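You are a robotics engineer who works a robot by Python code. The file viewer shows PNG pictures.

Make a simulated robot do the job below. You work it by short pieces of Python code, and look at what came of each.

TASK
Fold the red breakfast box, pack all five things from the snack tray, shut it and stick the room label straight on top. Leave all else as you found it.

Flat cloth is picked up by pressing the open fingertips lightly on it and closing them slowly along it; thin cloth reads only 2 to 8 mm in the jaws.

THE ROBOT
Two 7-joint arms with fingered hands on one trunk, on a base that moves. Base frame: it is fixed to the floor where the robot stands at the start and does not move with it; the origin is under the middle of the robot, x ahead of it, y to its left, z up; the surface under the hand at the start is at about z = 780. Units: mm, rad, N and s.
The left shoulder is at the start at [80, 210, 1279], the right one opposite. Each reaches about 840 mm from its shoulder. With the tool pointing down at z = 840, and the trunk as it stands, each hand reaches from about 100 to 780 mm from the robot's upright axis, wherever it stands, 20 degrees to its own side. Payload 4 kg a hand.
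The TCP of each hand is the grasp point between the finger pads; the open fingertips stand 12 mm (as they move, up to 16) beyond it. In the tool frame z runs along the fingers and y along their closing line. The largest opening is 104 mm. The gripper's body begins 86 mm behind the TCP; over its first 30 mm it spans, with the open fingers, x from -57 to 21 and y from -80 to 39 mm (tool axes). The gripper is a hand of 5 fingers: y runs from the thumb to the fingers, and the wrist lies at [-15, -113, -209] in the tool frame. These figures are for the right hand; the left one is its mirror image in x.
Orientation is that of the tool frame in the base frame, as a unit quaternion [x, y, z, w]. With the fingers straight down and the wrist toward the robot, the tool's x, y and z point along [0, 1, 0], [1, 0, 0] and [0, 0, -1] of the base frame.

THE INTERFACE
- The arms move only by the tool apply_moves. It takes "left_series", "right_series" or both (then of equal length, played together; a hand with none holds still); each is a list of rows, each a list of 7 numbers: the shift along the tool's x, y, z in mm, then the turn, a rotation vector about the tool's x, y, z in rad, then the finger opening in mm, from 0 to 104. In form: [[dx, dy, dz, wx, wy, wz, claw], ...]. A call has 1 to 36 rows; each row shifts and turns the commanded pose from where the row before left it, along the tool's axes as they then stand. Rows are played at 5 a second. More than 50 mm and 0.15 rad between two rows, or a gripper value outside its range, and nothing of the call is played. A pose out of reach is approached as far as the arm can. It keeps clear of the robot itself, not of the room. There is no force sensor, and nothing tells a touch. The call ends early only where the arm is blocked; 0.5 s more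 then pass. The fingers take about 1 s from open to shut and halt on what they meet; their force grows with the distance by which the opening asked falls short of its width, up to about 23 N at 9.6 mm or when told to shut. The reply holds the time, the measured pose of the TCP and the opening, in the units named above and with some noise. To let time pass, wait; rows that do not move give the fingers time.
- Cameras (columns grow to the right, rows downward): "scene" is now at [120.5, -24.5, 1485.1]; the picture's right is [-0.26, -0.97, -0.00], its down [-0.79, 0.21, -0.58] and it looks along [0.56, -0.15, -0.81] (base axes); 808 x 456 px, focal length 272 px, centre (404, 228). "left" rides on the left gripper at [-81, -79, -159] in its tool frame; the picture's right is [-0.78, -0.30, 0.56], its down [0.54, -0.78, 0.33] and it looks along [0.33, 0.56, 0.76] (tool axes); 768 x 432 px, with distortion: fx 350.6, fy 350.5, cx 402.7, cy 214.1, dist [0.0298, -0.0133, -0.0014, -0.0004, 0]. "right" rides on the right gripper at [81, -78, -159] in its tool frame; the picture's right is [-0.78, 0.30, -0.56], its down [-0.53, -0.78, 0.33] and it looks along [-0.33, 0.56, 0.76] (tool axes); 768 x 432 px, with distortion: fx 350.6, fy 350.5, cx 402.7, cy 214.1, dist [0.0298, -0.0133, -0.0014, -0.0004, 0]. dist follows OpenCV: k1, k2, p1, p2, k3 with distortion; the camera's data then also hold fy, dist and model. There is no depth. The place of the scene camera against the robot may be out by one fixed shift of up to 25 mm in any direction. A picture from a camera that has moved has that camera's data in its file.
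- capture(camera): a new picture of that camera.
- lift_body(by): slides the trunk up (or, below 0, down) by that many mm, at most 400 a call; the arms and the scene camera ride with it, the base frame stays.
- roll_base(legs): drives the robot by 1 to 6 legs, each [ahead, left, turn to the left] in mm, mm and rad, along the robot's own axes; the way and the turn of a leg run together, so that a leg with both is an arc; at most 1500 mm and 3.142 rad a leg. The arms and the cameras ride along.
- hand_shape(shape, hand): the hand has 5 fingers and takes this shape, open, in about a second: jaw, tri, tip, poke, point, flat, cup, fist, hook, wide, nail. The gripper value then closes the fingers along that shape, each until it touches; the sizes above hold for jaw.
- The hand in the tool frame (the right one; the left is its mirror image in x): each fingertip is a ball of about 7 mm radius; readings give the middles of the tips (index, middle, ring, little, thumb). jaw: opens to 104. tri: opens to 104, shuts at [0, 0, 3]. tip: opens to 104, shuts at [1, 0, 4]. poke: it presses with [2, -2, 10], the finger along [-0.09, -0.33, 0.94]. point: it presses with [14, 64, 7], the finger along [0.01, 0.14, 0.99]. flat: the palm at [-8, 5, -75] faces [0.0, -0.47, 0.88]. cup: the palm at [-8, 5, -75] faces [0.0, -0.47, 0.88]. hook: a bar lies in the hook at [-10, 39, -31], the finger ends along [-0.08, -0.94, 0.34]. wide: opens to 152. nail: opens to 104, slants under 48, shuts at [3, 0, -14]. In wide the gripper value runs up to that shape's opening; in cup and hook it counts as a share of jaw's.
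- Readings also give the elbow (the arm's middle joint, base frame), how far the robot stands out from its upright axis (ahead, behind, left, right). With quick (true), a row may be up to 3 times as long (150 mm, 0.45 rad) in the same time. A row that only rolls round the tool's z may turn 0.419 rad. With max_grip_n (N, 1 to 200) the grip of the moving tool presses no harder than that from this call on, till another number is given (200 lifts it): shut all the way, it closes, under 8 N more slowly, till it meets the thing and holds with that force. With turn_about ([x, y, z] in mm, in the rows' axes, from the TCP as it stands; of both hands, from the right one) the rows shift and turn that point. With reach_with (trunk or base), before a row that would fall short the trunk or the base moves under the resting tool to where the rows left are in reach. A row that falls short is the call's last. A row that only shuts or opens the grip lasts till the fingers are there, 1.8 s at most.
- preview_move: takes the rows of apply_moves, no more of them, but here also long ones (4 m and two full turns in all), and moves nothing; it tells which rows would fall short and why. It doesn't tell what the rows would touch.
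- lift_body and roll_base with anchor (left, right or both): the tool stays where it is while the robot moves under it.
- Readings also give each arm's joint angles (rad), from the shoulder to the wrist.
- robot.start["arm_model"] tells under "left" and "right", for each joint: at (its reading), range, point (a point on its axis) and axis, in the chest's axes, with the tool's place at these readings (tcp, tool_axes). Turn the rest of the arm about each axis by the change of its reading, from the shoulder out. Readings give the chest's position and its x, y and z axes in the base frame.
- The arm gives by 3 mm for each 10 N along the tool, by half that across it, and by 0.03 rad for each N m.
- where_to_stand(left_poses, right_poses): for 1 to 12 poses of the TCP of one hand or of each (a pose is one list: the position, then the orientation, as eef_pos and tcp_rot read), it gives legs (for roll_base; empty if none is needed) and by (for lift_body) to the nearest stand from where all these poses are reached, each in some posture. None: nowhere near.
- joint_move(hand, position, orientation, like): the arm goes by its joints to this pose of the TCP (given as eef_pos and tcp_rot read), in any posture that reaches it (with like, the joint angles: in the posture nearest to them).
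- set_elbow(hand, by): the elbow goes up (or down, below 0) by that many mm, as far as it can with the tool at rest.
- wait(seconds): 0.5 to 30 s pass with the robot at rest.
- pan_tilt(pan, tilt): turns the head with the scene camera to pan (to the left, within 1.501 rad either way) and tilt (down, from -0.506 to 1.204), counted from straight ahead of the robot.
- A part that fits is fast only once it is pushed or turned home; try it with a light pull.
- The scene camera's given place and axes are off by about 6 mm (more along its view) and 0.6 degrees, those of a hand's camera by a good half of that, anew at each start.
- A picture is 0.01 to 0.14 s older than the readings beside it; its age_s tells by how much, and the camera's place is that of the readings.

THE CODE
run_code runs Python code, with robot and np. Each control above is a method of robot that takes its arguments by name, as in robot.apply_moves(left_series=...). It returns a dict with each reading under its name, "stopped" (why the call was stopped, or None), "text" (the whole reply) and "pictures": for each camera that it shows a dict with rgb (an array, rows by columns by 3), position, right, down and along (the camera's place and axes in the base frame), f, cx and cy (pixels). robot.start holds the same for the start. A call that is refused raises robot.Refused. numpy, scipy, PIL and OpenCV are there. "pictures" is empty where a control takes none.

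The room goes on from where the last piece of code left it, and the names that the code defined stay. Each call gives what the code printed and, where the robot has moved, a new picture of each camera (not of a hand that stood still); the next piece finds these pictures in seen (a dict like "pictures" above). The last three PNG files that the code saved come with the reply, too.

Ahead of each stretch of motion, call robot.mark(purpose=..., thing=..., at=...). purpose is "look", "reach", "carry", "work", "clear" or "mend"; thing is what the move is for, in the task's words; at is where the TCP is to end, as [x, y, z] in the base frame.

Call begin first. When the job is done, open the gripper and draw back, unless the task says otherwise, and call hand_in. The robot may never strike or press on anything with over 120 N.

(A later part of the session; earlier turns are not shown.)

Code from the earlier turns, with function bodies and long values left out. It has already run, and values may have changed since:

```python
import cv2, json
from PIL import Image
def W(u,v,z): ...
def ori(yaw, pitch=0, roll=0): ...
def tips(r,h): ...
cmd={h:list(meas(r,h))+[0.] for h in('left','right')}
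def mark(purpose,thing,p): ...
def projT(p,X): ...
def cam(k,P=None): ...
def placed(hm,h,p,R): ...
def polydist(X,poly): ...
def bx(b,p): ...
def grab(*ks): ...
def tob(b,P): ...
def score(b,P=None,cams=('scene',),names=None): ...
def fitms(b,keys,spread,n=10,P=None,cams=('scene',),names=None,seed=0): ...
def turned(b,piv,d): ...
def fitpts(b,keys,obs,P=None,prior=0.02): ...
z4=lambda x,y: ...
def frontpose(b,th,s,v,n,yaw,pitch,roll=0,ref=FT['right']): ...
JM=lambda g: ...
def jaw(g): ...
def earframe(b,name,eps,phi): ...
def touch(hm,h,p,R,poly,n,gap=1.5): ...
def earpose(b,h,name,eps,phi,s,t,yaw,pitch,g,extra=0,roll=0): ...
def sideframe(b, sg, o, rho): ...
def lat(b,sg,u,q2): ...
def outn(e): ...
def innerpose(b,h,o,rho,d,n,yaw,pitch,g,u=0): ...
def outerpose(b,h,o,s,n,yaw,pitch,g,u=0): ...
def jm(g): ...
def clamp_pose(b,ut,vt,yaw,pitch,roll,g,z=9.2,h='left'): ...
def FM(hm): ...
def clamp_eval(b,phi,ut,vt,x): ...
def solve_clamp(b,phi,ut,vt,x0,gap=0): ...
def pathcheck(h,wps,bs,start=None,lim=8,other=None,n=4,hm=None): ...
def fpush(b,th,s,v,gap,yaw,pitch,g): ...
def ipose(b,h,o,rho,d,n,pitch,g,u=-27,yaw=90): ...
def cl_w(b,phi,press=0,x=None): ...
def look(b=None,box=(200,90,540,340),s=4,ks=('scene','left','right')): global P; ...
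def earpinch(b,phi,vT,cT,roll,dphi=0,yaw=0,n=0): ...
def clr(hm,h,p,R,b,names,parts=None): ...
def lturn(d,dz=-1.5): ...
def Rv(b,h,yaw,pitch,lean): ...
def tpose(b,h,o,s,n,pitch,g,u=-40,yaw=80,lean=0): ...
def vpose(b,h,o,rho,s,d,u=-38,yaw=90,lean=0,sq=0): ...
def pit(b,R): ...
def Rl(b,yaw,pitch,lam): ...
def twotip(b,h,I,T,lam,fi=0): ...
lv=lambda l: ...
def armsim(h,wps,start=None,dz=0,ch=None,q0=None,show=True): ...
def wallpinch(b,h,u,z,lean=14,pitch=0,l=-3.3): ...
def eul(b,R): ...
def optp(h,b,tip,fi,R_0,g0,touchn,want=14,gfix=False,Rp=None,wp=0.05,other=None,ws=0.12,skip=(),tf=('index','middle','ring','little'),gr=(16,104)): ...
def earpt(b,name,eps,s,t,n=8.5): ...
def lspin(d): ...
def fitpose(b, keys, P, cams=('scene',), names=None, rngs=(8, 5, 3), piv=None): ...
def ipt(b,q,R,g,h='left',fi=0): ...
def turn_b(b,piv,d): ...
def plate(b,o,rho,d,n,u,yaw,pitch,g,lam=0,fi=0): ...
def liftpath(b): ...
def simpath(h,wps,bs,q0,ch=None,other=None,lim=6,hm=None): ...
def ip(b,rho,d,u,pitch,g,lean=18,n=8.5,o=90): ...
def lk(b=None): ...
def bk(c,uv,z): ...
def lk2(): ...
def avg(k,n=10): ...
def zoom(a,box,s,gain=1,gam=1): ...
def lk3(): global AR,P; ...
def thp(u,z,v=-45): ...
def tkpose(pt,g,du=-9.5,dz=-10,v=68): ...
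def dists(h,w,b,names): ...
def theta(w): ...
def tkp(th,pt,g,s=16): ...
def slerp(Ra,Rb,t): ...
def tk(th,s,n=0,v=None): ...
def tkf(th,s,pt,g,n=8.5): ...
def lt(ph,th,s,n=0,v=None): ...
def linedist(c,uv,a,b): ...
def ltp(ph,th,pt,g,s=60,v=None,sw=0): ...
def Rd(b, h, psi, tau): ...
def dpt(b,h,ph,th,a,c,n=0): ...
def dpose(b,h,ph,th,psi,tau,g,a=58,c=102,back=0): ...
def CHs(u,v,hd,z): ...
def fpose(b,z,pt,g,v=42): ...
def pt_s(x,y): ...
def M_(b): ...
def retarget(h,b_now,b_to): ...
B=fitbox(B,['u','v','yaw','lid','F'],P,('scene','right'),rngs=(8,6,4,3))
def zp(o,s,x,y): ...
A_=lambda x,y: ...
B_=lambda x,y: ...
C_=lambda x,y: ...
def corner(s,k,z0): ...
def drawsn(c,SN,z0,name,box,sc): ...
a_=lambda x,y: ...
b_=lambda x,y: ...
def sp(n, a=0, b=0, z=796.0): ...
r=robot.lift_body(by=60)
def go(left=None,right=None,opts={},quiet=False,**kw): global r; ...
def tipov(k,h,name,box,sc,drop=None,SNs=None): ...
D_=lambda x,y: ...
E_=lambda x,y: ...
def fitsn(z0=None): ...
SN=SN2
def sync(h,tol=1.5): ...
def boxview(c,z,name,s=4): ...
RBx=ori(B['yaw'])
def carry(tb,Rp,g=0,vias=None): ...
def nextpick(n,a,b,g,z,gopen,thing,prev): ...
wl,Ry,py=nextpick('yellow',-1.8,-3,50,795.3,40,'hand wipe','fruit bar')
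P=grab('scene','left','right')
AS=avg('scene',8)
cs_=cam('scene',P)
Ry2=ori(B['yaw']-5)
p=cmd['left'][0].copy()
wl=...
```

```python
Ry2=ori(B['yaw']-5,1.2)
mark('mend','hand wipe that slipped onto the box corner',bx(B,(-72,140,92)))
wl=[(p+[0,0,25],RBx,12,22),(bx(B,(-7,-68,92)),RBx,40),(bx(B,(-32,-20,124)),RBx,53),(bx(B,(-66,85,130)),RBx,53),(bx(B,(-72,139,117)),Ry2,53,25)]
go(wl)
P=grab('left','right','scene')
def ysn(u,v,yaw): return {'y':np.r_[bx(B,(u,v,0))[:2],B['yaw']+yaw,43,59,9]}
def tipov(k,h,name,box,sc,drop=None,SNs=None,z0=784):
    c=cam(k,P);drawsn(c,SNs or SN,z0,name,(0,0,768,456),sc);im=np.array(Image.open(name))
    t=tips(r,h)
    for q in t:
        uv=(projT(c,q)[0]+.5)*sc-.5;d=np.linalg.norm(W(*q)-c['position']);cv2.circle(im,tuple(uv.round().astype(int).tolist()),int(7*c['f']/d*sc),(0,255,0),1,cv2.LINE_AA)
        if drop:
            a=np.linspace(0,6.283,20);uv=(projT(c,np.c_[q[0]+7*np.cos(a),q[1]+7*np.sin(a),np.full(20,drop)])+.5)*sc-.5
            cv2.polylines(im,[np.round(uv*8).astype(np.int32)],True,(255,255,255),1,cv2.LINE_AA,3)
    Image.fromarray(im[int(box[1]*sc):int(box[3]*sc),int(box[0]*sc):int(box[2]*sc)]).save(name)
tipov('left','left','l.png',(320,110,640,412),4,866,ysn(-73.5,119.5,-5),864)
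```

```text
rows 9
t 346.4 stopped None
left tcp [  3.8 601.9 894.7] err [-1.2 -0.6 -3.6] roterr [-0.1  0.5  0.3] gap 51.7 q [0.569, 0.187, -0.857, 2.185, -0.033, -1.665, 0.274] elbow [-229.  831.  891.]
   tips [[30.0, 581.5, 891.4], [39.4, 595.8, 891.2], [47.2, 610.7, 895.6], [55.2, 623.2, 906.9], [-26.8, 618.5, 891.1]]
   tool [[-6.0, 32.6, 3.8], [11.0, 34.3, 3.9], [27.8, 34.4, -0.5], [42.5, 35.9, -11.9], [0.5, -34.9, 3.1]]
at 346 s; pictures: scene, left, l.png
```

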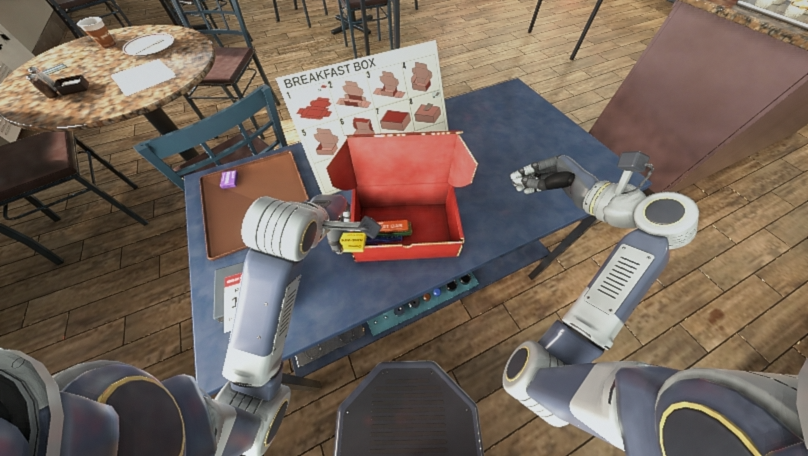

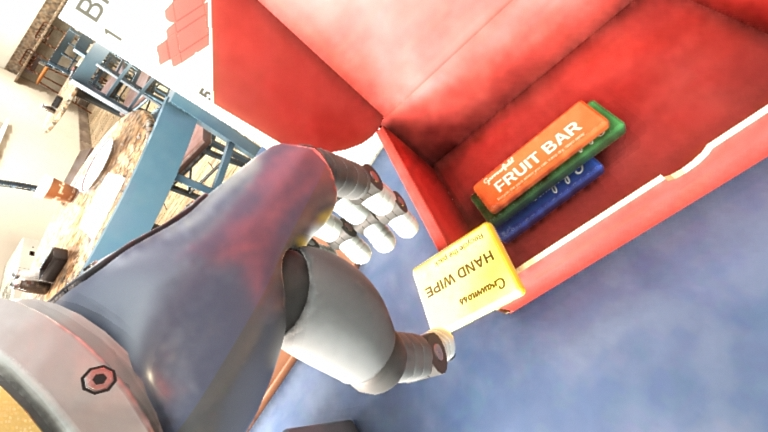

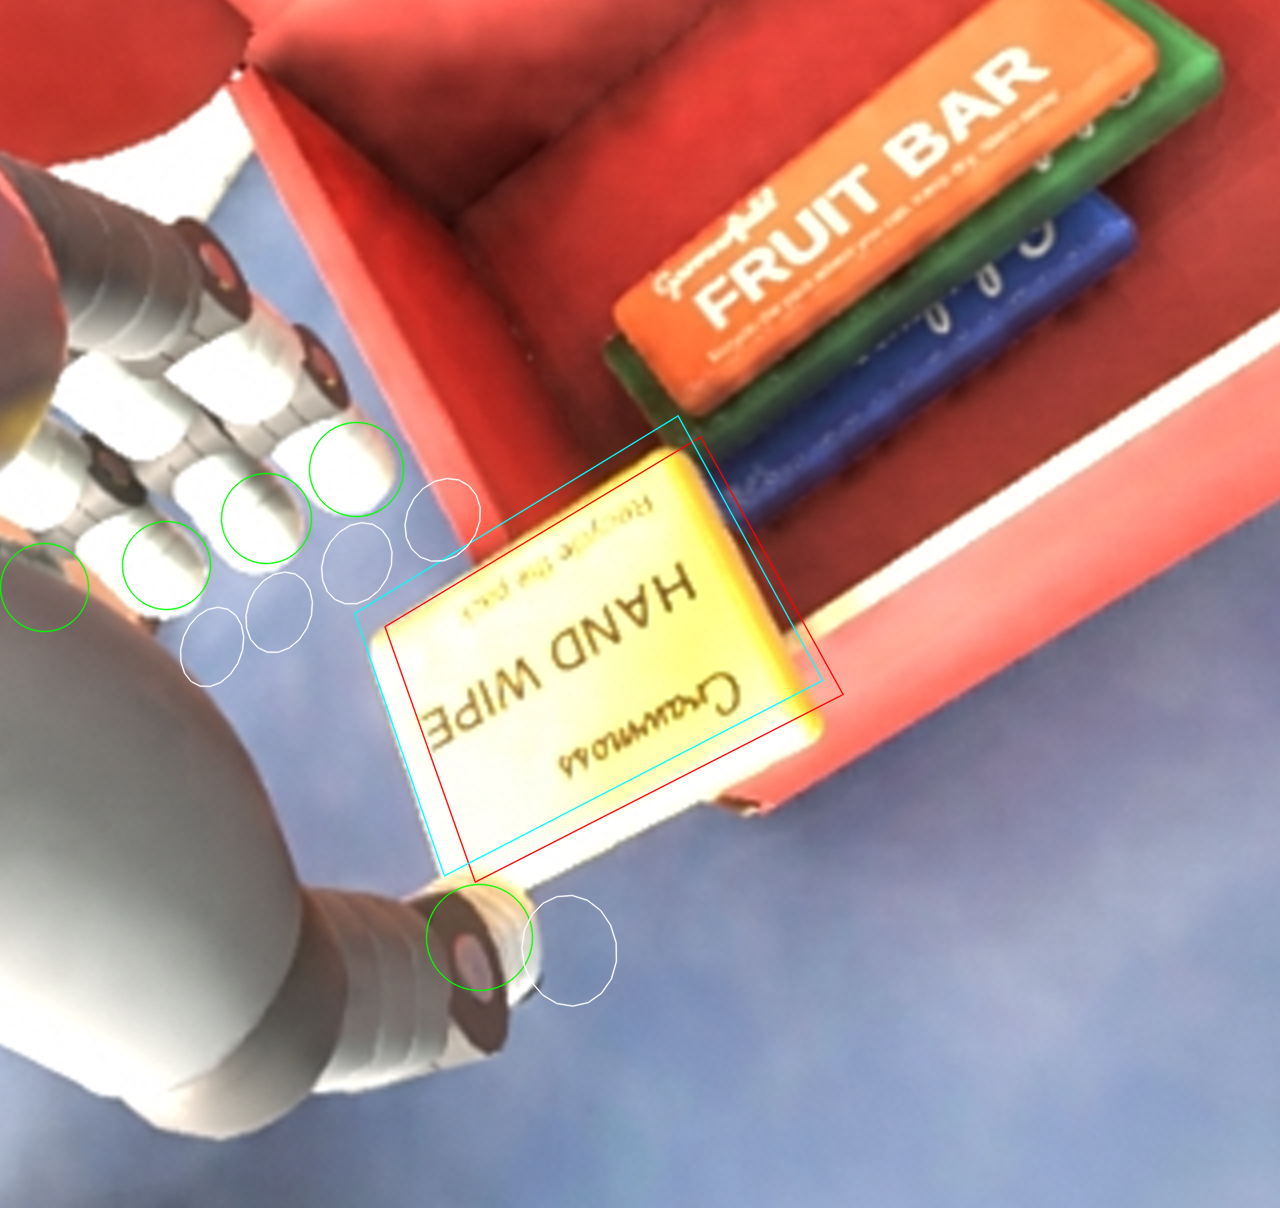

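```python
c_=cam('left',P);AS=avg('scene',6);cs_=cam('scene',P)
Image.fromarray(zoom(AS,(315,200,415,280),12)).save('a.png')
F_=lambda x,y:zp((320,110),4,x,y)
for z in (870,873):
    print(z,[tob(B,bk(c_,F_(*uv),z)).round(1).tolist() for uv in ((367,635),(678,442))])
print('near bottom edge',[tob(B,bk(c_,F_(*uv),866)).round(1).tolist() for uv in ((530,888),(826,735))])
print('wall outer',[tob(B,bk(c_,F_(*uv),864)).round(1).tolist() for uv in ((473,566),(300,235))],'inner',[tob(B,bk(c_,F_(*uv),864)).round(1).tolist() for uv in ((511,540),(330,210))])
print('front top',[tob(B,bk(c_,F_(*uv),863)).round(1).tolist() for uv in ((790,640),(1275,325))])
print(tob(B,tips(r,'left')).round(1))
```

```text
870 [[-52.3, 147.9, 88.7], [-56.5, 90.7, 88.7]]
873 [[-54.1, 146.6, 91.7], [-58.2, 90.3, 91.7]]
near bottom edge [[-97.9, 142.6, 84.7], [-101.4, 96.4, 84.7]]
wall outer [[-50.0, 128.9, 82.7], [30.9, 129.1, 82.7]] inner [[-50.2, 121.4, 82.7], [30.9, 121.5, 82.7]]
front top [[-87.3, 93.9, 81.7], [-86.9, 24.6, 81.7]]
[[ -40.8  129.3  110.1]
 [ -37.7  146.1  109.9]
 [ -36.3  162.9  114.3]
 [ -33.7  177.5  125.6]
 [-107.5  141.4  109.8]]
at 346 s; pictures: a.png
```

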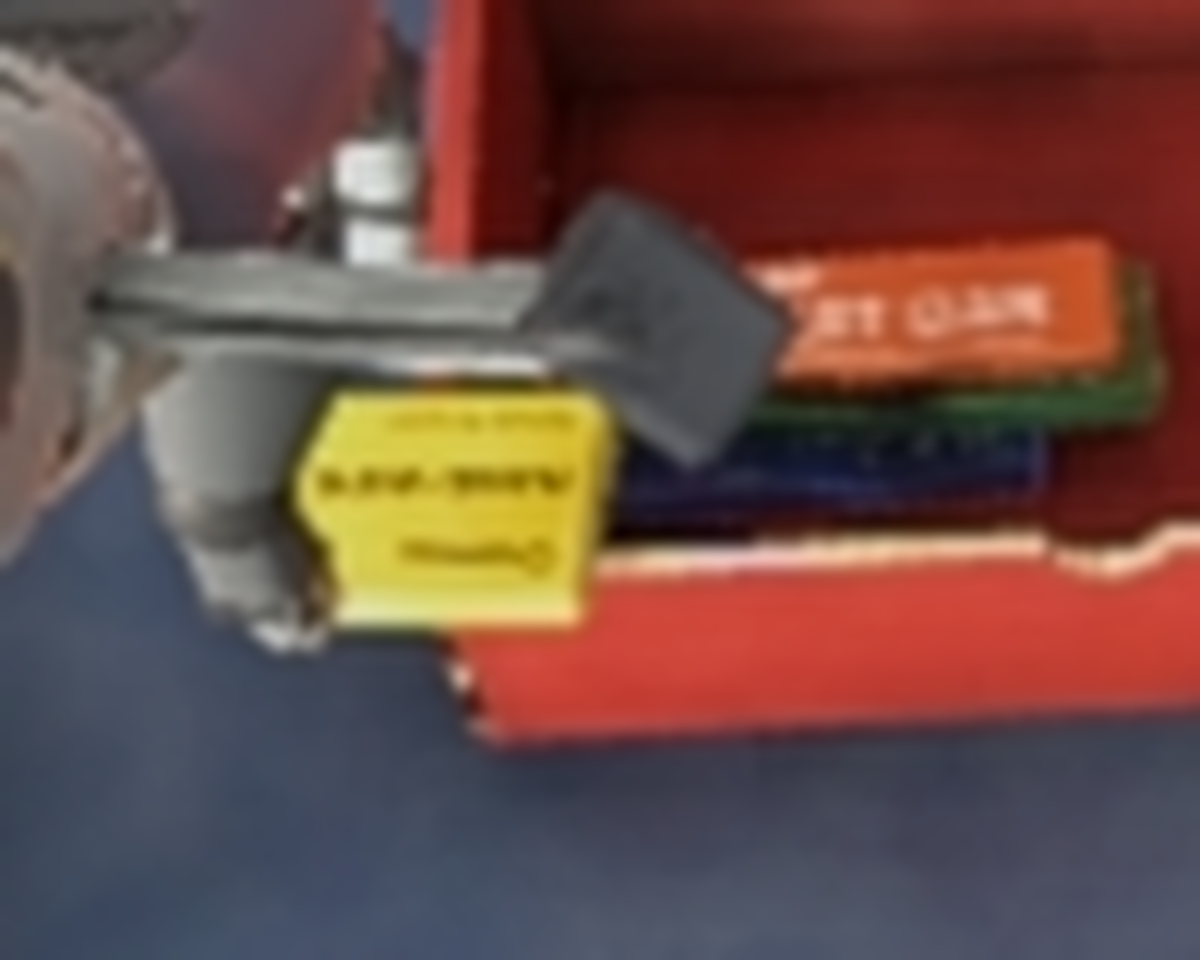

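```python
Ry2=ori(B['yaw']+2,1.2)
p=bx(B,(-75.3,140.5,92.3))
go([(p+[0,0,13],Ry2,53,10),(p,Ry2,53,8)])
print(tob(B,tips(r,'left')).round(1))
P=grab('left');tipov('left','left','l.png',(320,110,640,412),4,None,ysn(-77,119.8,-4.5),864)
```

```text
rows 3
t 347.4 stopped None
left tcp [  1.5 604.2 871.4] err [-1.  -1.  -2.2] roterr [-0.1  0.5 -0. ] gap 51.7 q [0.559, 0.073, -0.873, 2.155, -0.188, -1.587, 0.349] elbow [-261.  827.  887.]
   tips [[29.9, 587.0, 868.1], [37.5, 602.3, 867.9], [43.6, 618.0, 872.3], [50.1, 631.3, 883.6], [-30.9, 617.0, 867.8]]
   tool [[-6.0, 32.6, 3.8], [11.0, 34.3, 3.9], [27.8, 34.4, -0.5], [42.5, 35.9, -11.9], [0.5, -34.9, 3.1]]
[[ -43.   134.3   86.8]
 [ -41.9  151.4   86.6]
 [ -42.4  168.2   91. ]
 [ -41.6  182.9  102.3]
 [-110.7  138.5   86.5]]
at 347 s; pictures: scene, left, l.png
```

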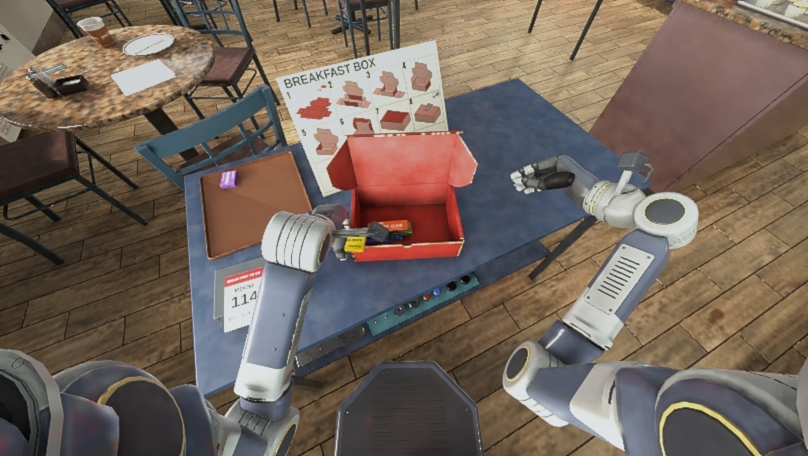

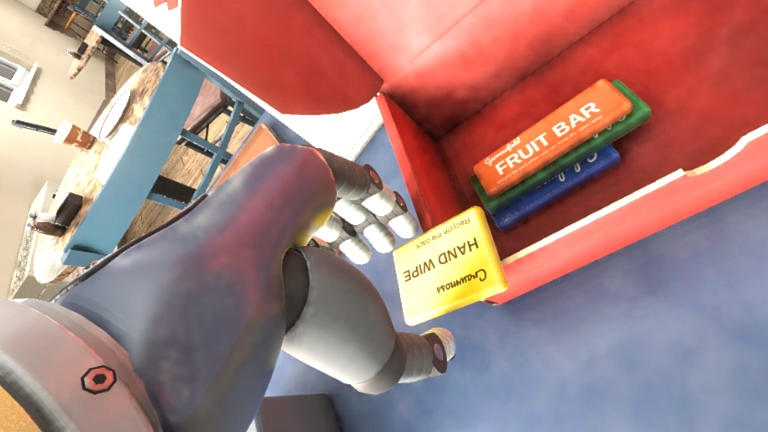

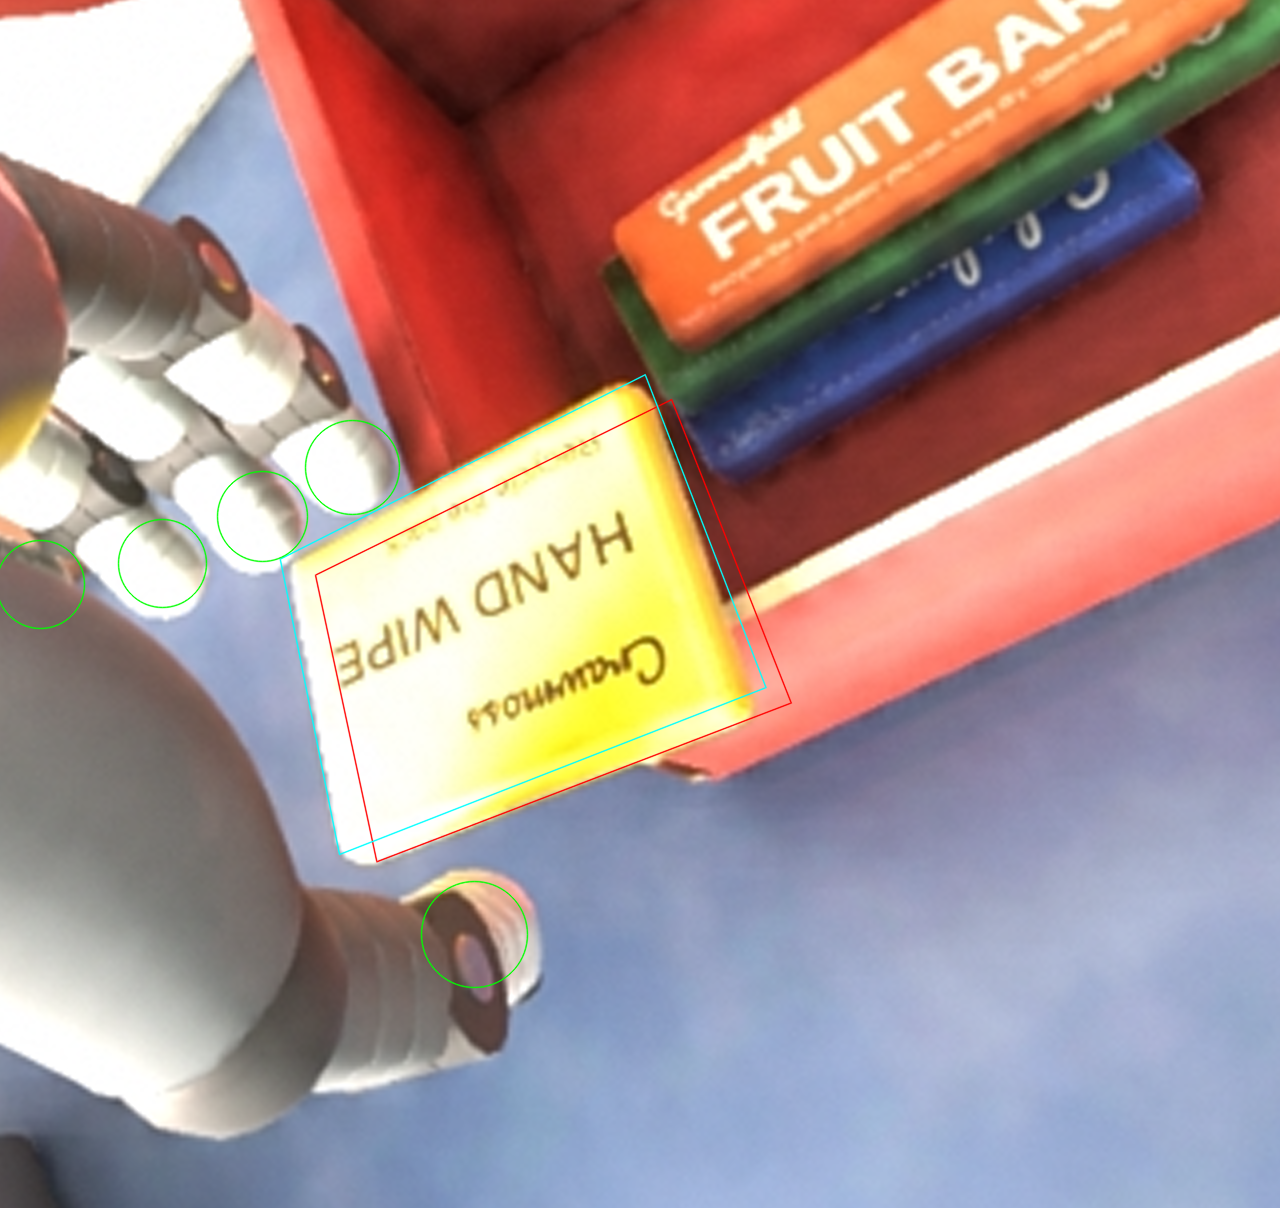

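```python
p2=p+[0.3,0,2.4]
go([(p2,Ry2,53,10,1),(p2,Ry2,0,10,0.9),(p2,Ry2,0,10,3)],opts=dict(max_grip_n=10))
print(tob(B,tips(r,'left')).round(1))
P=grab('left');tipov('left','left','l.png',(320,110,640,412),4,None,ysn(-77,119.8,-4.5),864)
```

```text
rows 5
t 349.0 stopped None
left tcp [  3.1 604.  874.5] err [ 0.2 -1.2 -1.5] roterr [-0.1  0.5 -0. ] gap 37.5 q [0.555, 0.087, -0.873, 2.155, -0.18, -1.597, 0.354] elbow [-258.  827.  887.]
   tips [[26.7, 588.7, 870.7], [31.4, 605.8, 870.5], [32.9, 622.6, 874.8], [39.1, 635.4, 886.9], [-22.0, 613.4, 870.9]]
   tool [[-5.9, 27.5, 4.2], [11.7, 25.8, 4.3], [28.0, 21.3, -0.1], [42.1, 22.7, -12.3], [-0.1, -26.8, 3.2]]
[[ -46.6  134.7   89.4]
 [ -48.9  152.2   89.2]
 [ -54.   168.3   93.5]
 [ -53.3  182.5  105.6]
 [-101.1  138.6   89.6]]
at 349 s; pictures: scene, left, l.png
```

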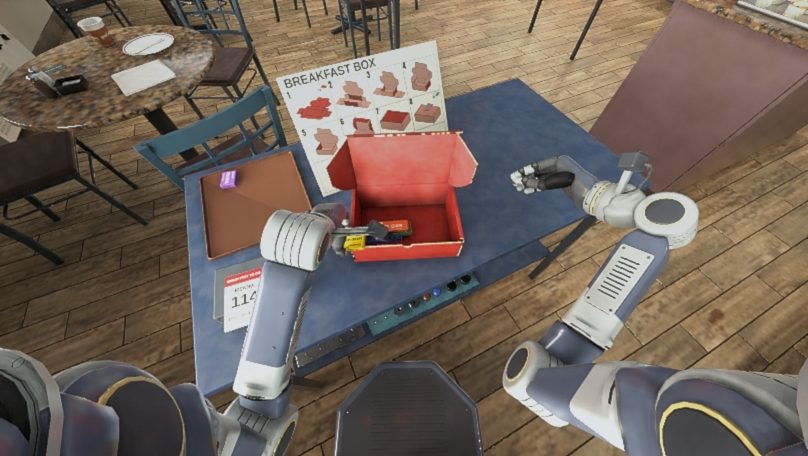

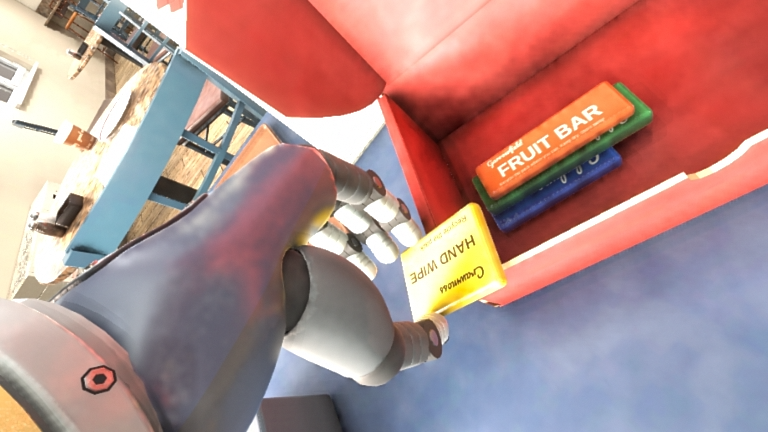

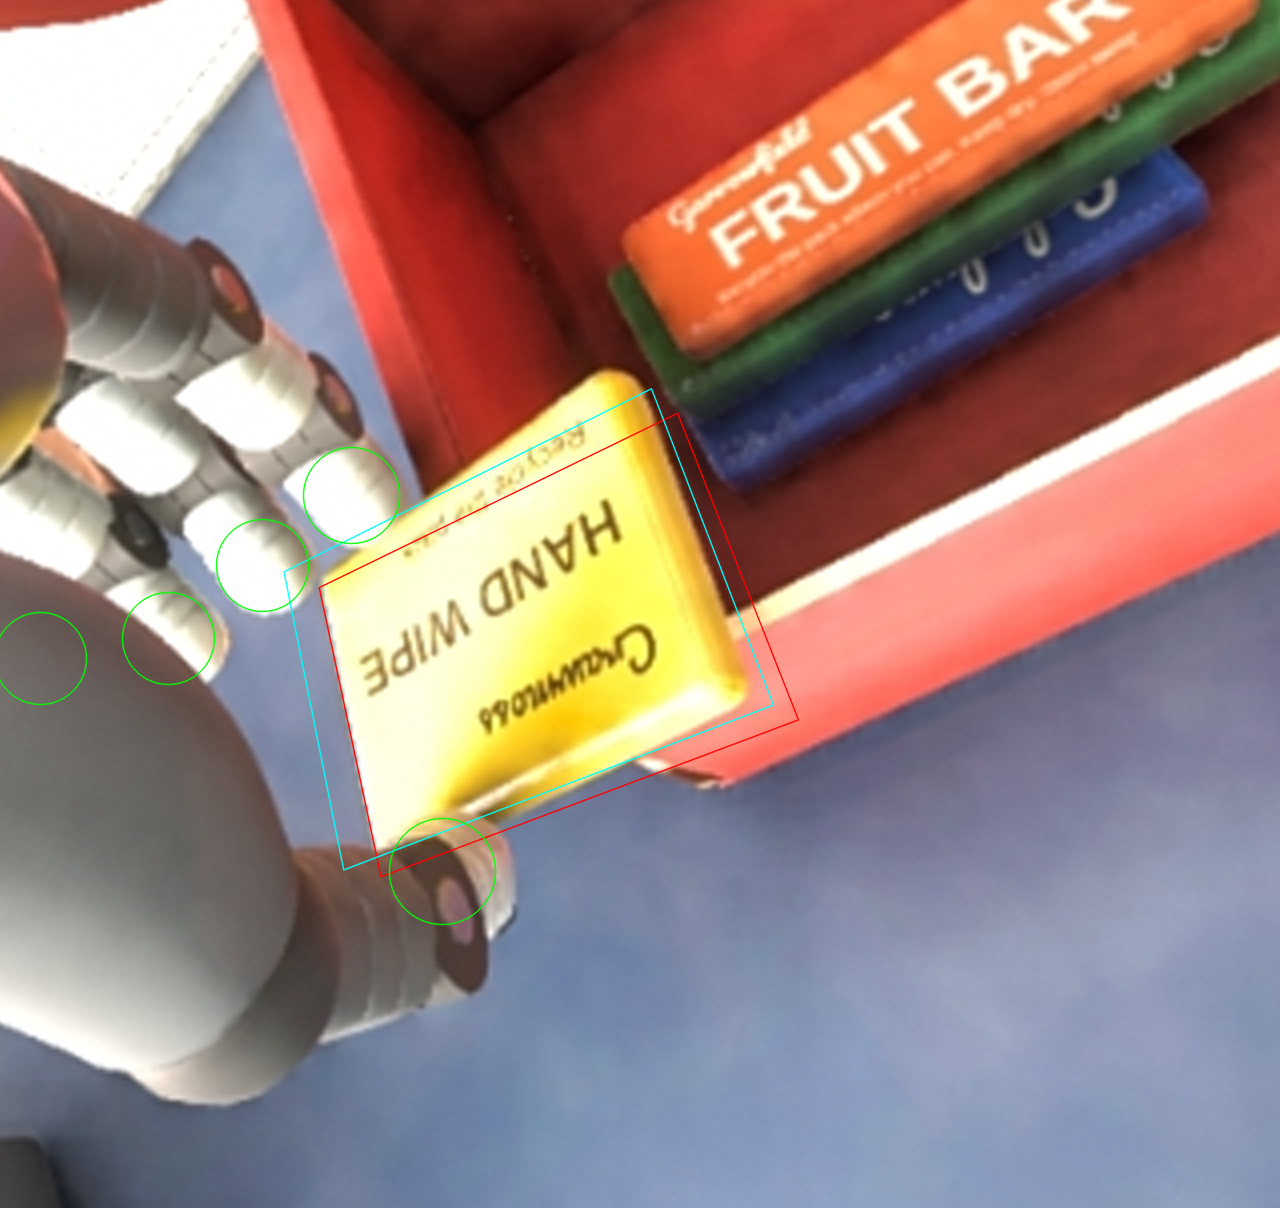

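```python
tgt=bx(B,(2,-50,16.5));Rp=ori(B['yaw']-2,0.5)
mark('carry','hand wipe',tgt)
wl=[(bx(B,(-73,138,108)),Ry2,0,12),(bx(B,(-48,75,116)),Ry2,0,35),(bx(B,(-14,-20,106)),Rp,0,40),(bx(B,(0,-49,70)),Rp,0,30),(tgt+[0,0,13],Rp,0,25),(tgt,Rp,0,10)]
pathcheck('left',wl,[B]*6,lim=9,hm=jm(40))
go(wl)
```

```text
0 0.25 ['index/L 7']
0 [  4. 602. 889.] 0 [] ik 0.0 [ 0.52  0.16 -0.87  2.16 -0.16 -1.66  0.4 ]
1 [  2. 534. 897.] 0 [] ik 0.0 [ 0.25  0.4  -0.86  2.   -0.13 -1.75  0.67]
2 [ -3. 433. 887.] 0 [] ik 0.0 [-0.04  0.62 -0.82  1.68 -0.05 -1.68  0.85]
3 [ -1. 401. 851.] 0 [] ik 0.0 [-0.11  0.63 -0.83  1.51 -0.06 -1.56  0.93]
4 [ -0. 400. 811.] 0 [] ik 0.0 [-0.1   0.57 -0.85  1.44 -0.1  -1.44  0.96]
    5 0.75 ['middle/base 8']
5 [ -0. 400. 798.] 0 ['middle/base 5', 'middle/TABLE 7'] ik 0.0 [-0.1   0.56 -0.86  1.41 -0.12 -1.4   0.97]
rows 11
t 351.5 stopped None
left tcp [-1.000e-01  3.984e+02  7.998e+02] err [-0.1 -1.3  2. ] roterr [-0.2 -0.5 -0. ] gap 36.7 q [-0.054, 0.578, -0.941, 1.424, -0.091, -1.407, 1.007] elbow [-126.  749.  930.]
   tips [[22.5, 381.4, 796.1], [28.8, 397.6, 796.5], [31.0, 414.8, 800.3], [38.0, 427.1, 812.6], [-24.4, 409.5, 796.1]]
   tool [[-5.9, 27.5, 4.2], [11.4, 26.5, 3.8], [28.0, 21.3, -0.1], [42.1, 22.7, -12.3], [-0.1, -26.8, 3.2]]
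at 351 s; pictures: scene, left
```

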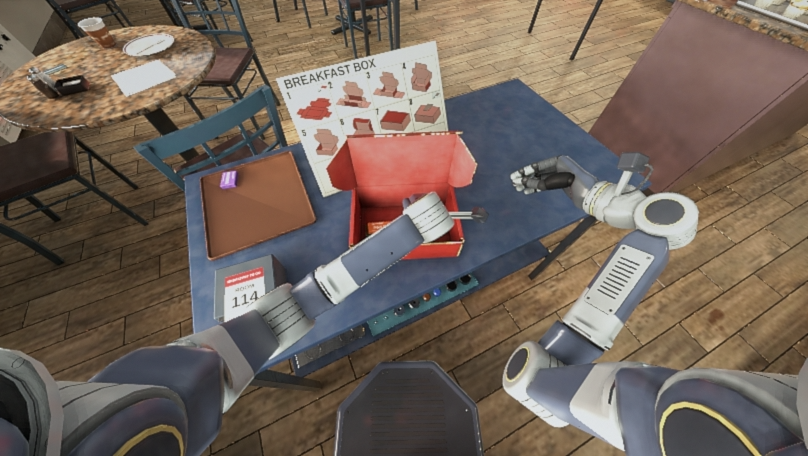

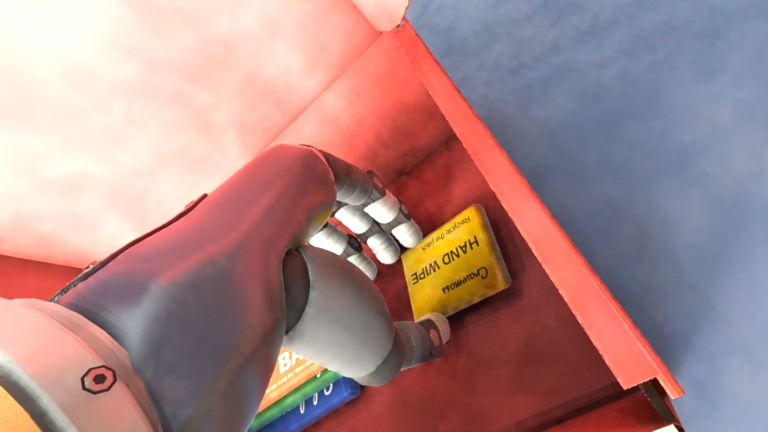

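```python
RBx0=RBx;RBx=Rp
wl,Ru,pu=nextpick('purple',-3.0,-9,62,797.5,50,'raisins','hand wipe')
RBx=RBx0
wl.insert(5,(np.array([270,775,878.]),slerp(RBx,Ru,.7),62))
go(wl[:-1])
P=grab('left','right','scene');tipov('left','left','l.png',(300,130,600,412),4,791)
```

```text
rows 21
t 357.7 stopped None
left tcp [392.1 826.7 814.5] err [ 1.   0.4 -1. ] roterr [-0.3  0.4 -0. ] gap 62.4 q [0.635, 1.105, -0.435, 0.4, 0.602, -0.86, -0.351] elbow [ -17.  867. 1038.]
   tips [[427.1, 810.9, 810.4], [432.0, 828.2, 809.9], [436.7, 844.4, 813.7], [440.5, 857.9, 826.3], [354.1, 836.6, 811.2]]
   tool [[-7.2, 37.7, 3.9], [10.8, 38.5, 4.3], [27.6, 39.2, 0.4], [41.6, 39.7, -12.3], [0.7, -39.2, 3.5]]
at 358 s; pictures: scene, left, l.png
```

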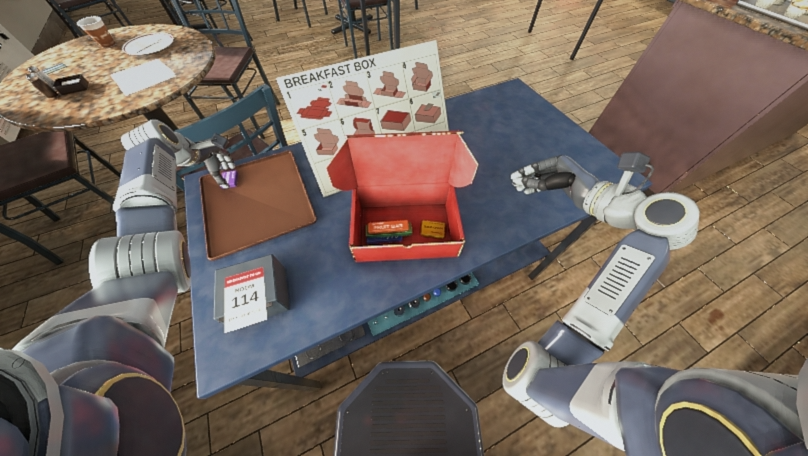

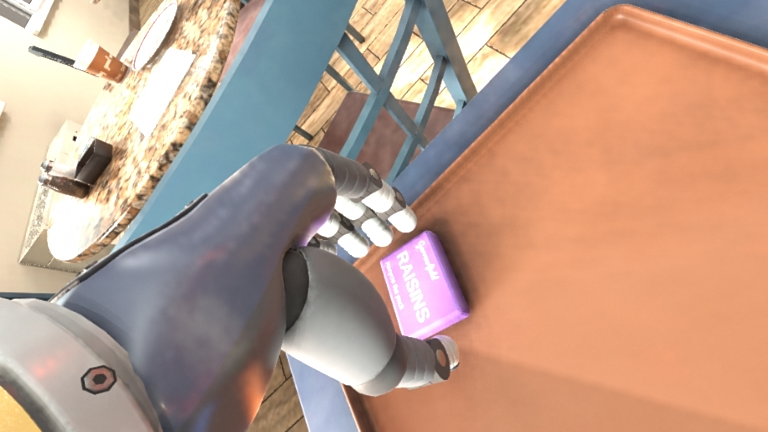

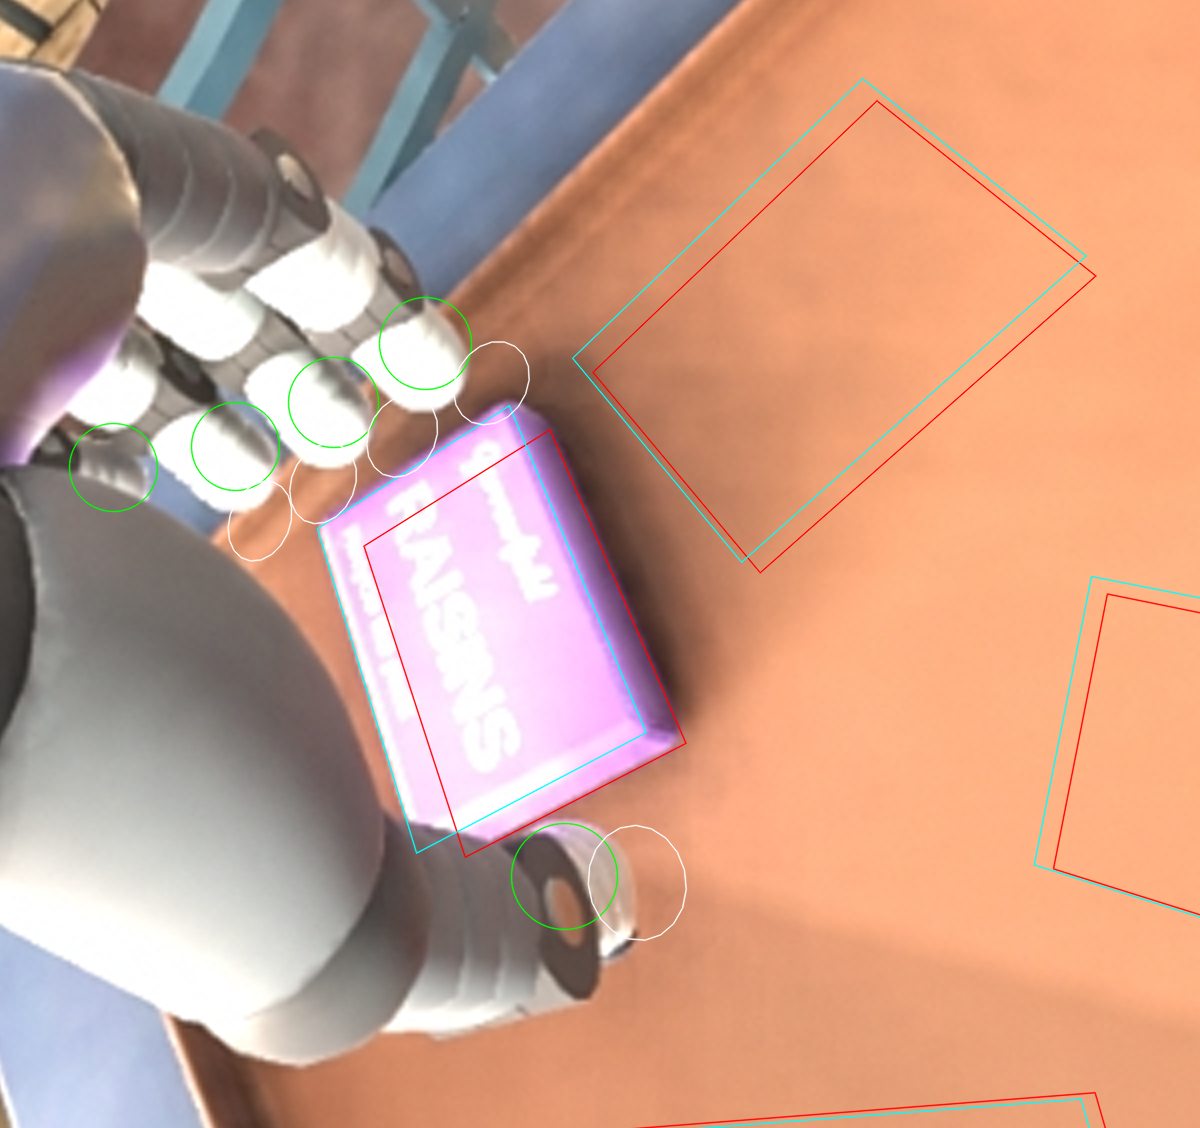

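```python
yv=Ru[:,1];p=cmd['left'][0].copy()+[0,1.0,0]+yv*0.3
a=np.r_[p[:2],800.8];b=a-yv*6.0;b[2]=800.3;c=b+yv*0.8;c[2]=797.3
go([(a,Ru,62,9),(b,Ru,62,6),(c,Ru,62,6,1)])
P=grab('left');tipov('left','left','l.png',(300,130,600,412),4)
```

```text
rows 4
t 358.8 stopped None
left tcp [385.5 830.8 796. ] err [-0.8  2.4 -1.3] roterr [-0.3  0.4  0.1] gap 61.8 q [0.637, 1.079, -0.428, 0.384, 0.606, -0.82, -0.374] elbow [ -20.  869. 1028.]
   tips [[421.5, 816.2, 791.6], [425.4, 832.4, 791.4], [430.0, 848.6, 795.2], [433.9, 862.2, 807.8], [347.5, 840.6, 792.7]]
   tool [[-5.9, 38.4, 4.2], [10.8, 38.5, 4.3], [27.6, 39.2, 0.4], [41.6, 39.7, -12.3], [0.7, -39.2, 3.5]]
at 359 s; pictures: scene, left, l.png
```

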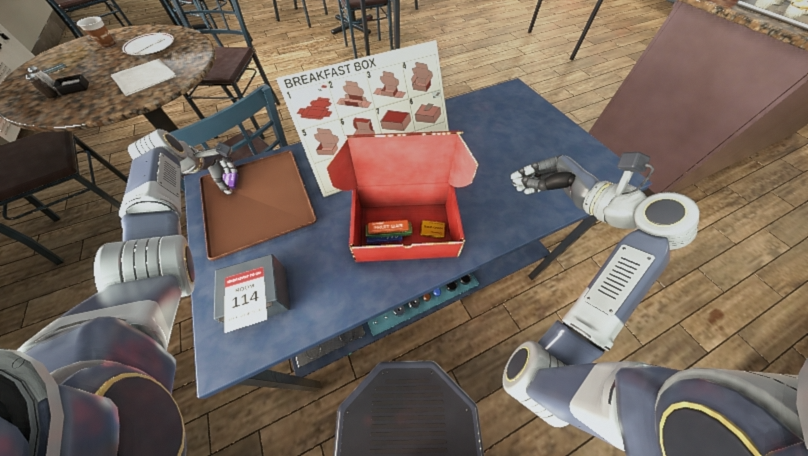

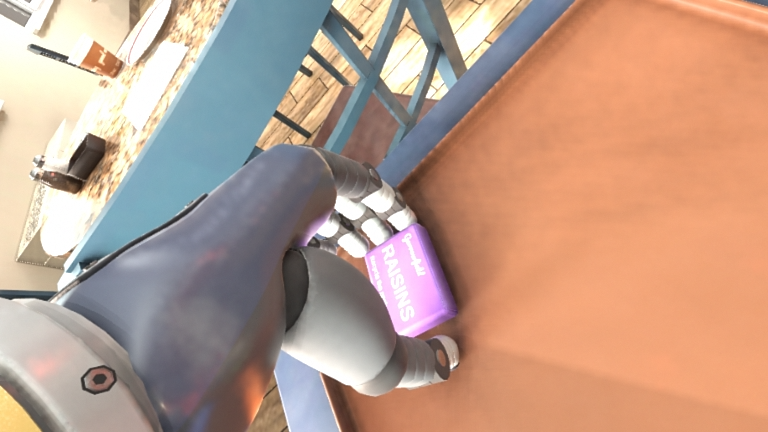

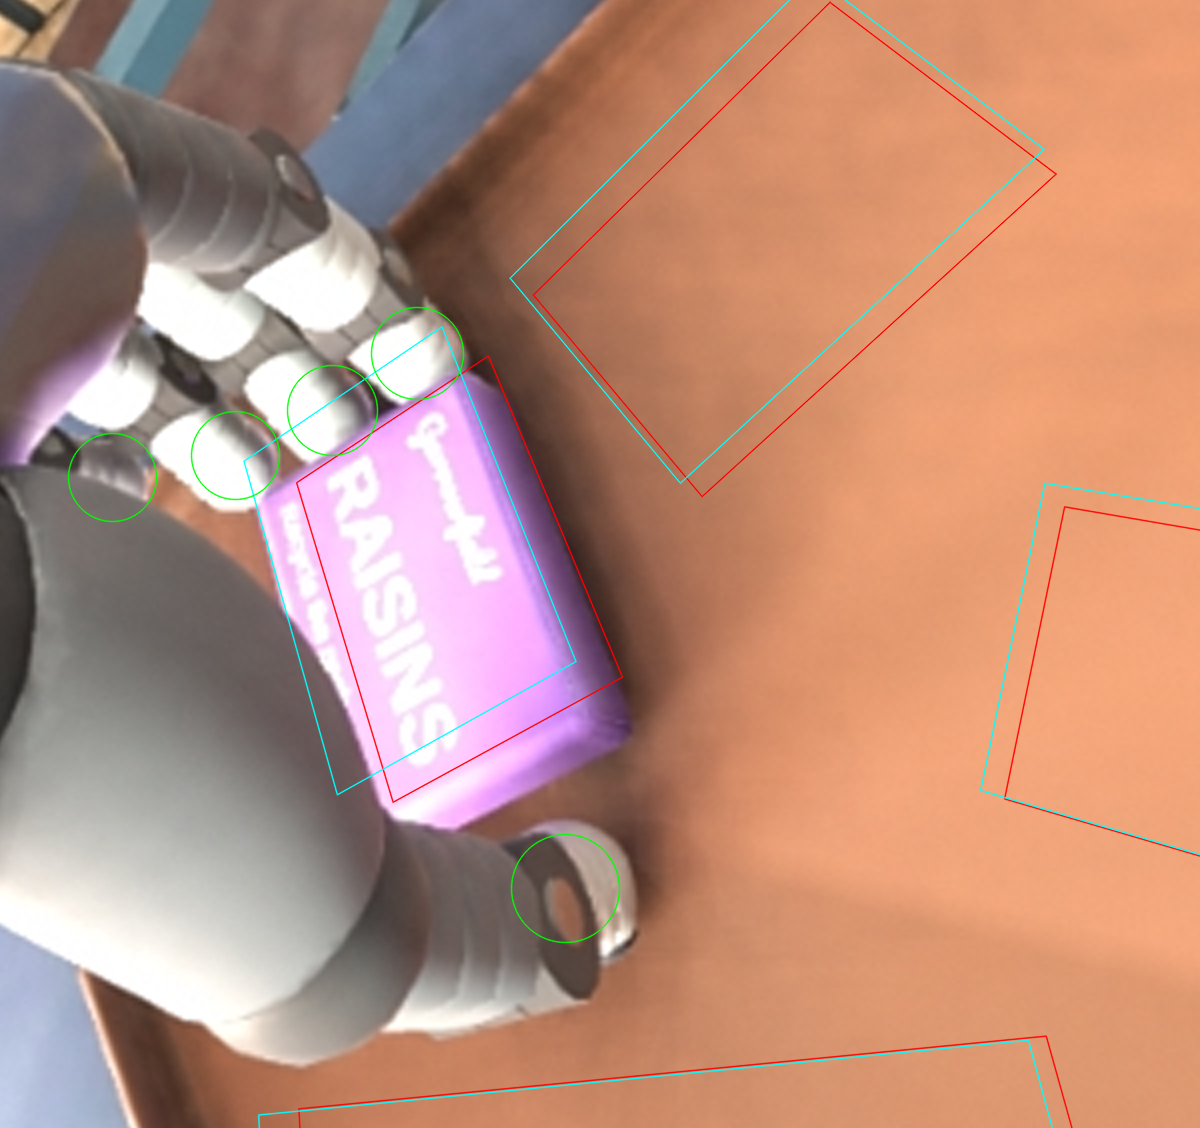

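```python
go([(c,Ru,0,10,2)],opts=dict(max_grip_n=10))
P=grab('scene','left','right');boxview(cam('scene',P),9,'s.png')
```

```text
rows 2
t 360.0 stopped None
left tcp [385.8 830.7 795.9] err [-0.5  2.2 -1.4] roterr [-0.3  0.3  0.1] gap 49.2 q [0.637, 1.077, -0.428, 0.384, 0.606, -0.819, -0.374] elbow [ -20.  869. 1028.]
   tips [[415.6, 817.7, 792.1], [419.6, 833.9, 793.0], [423.8, 850.5, 795.8], [424.0, 865.2, 807.8], [353.5, 836.9, 792.7]]
   tool [[-5.7, 32.0, 3.7], [11.0, 32.2, 2.7], [28.0, 32.4, -0.2], [42.3, 29.2, -12.3], [-1.4, -32.8, 3.3]]
at 360 s; pictures: scene, left, s.png
```

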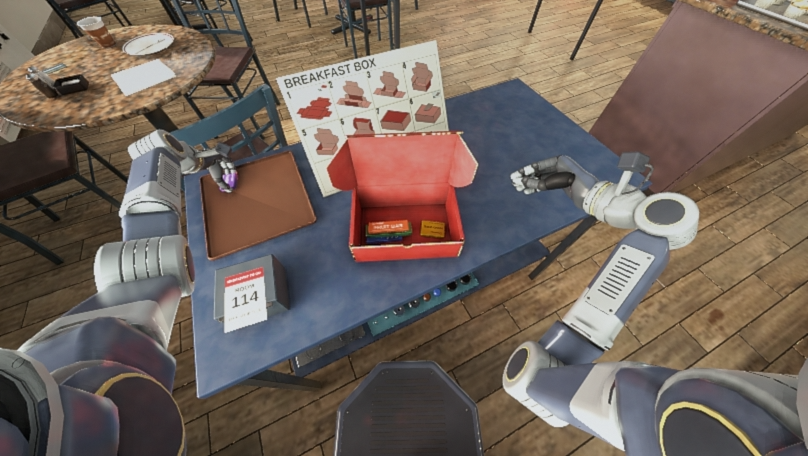

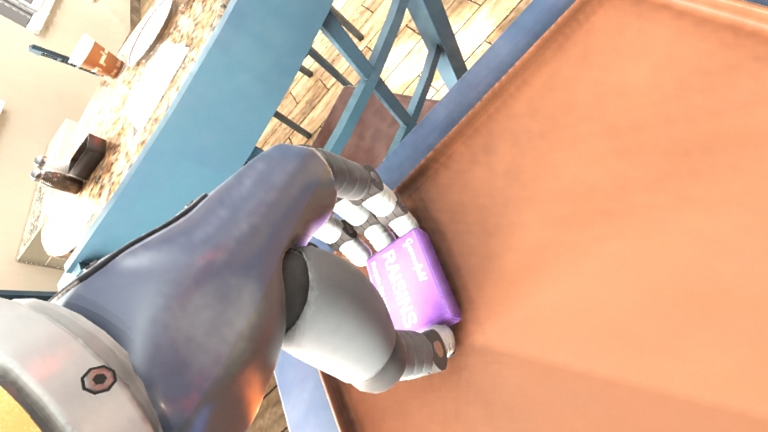

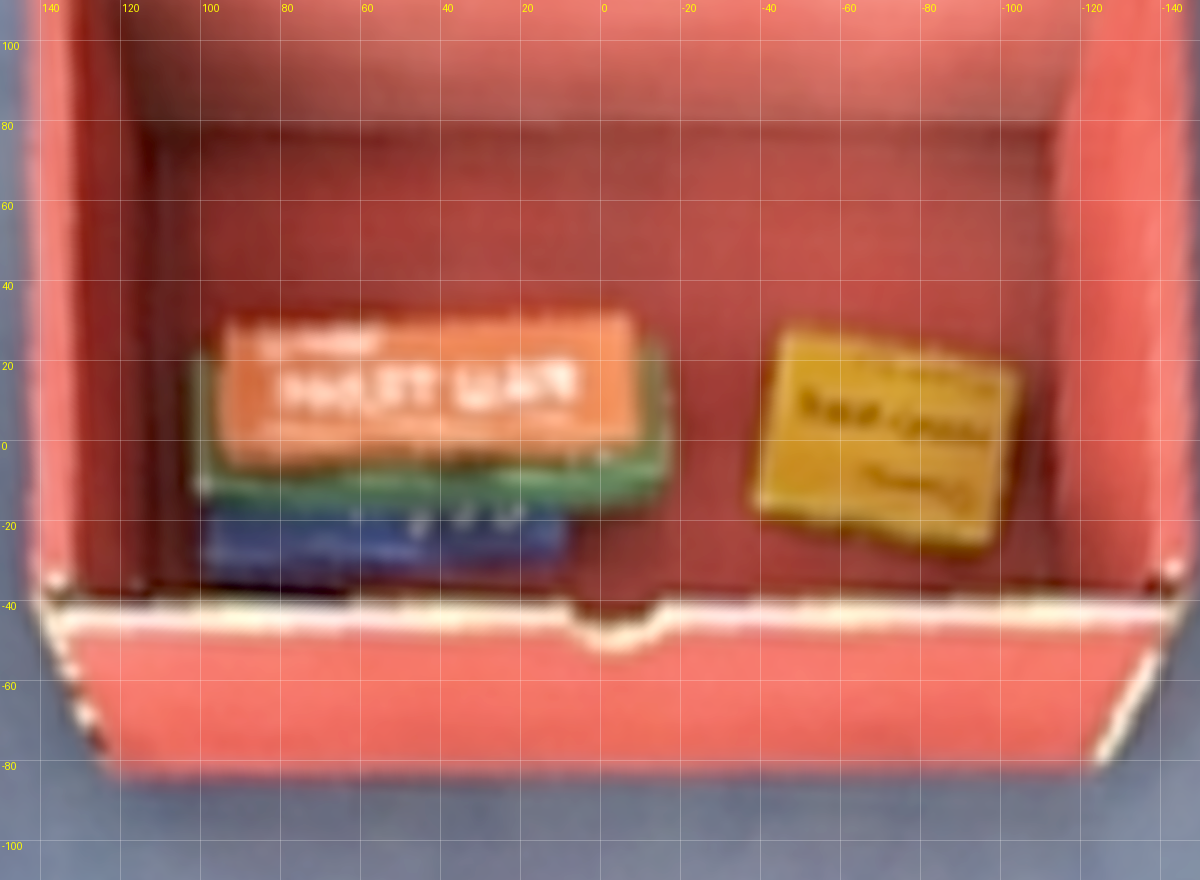

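```python
wl=carry((-1,-73,24.8),Ru)
wl.insert(2,(np.array([265,770,880.]),slerp(Ru,RBx,.3),0))
mark('carry','raisins',wl[-1][0])
go(wl)
```

```text
rows 23
t 365.1 stopped None
left tcp [-10.8 378.5 805.4] err [ 0.9 -1.1 -0.7] roterr [-0.1  0.1  0.3] gap 48.4 q [-0.148, 0.648, -0.925, 1.363, -0.063, -1.463, 1.094] elbow [-118.  730.  943.]
   tips [[16.8, 360.8, 800.7], [23.0, 378.0, 801.2], [29.9, 392.0, 805.5], [32.4, 406.5, 817.6], [-41.4, 390.3, 802.6]]
   tool [[-5.8, 32.3, 4.7], [12.4, 31.4, 4.2], [28.0, 32.4, -0.2], [42.3, 29.2, -12.3], [-0.8, -32.8, 2.8]]
at 365 s; pictures: scene, left
```

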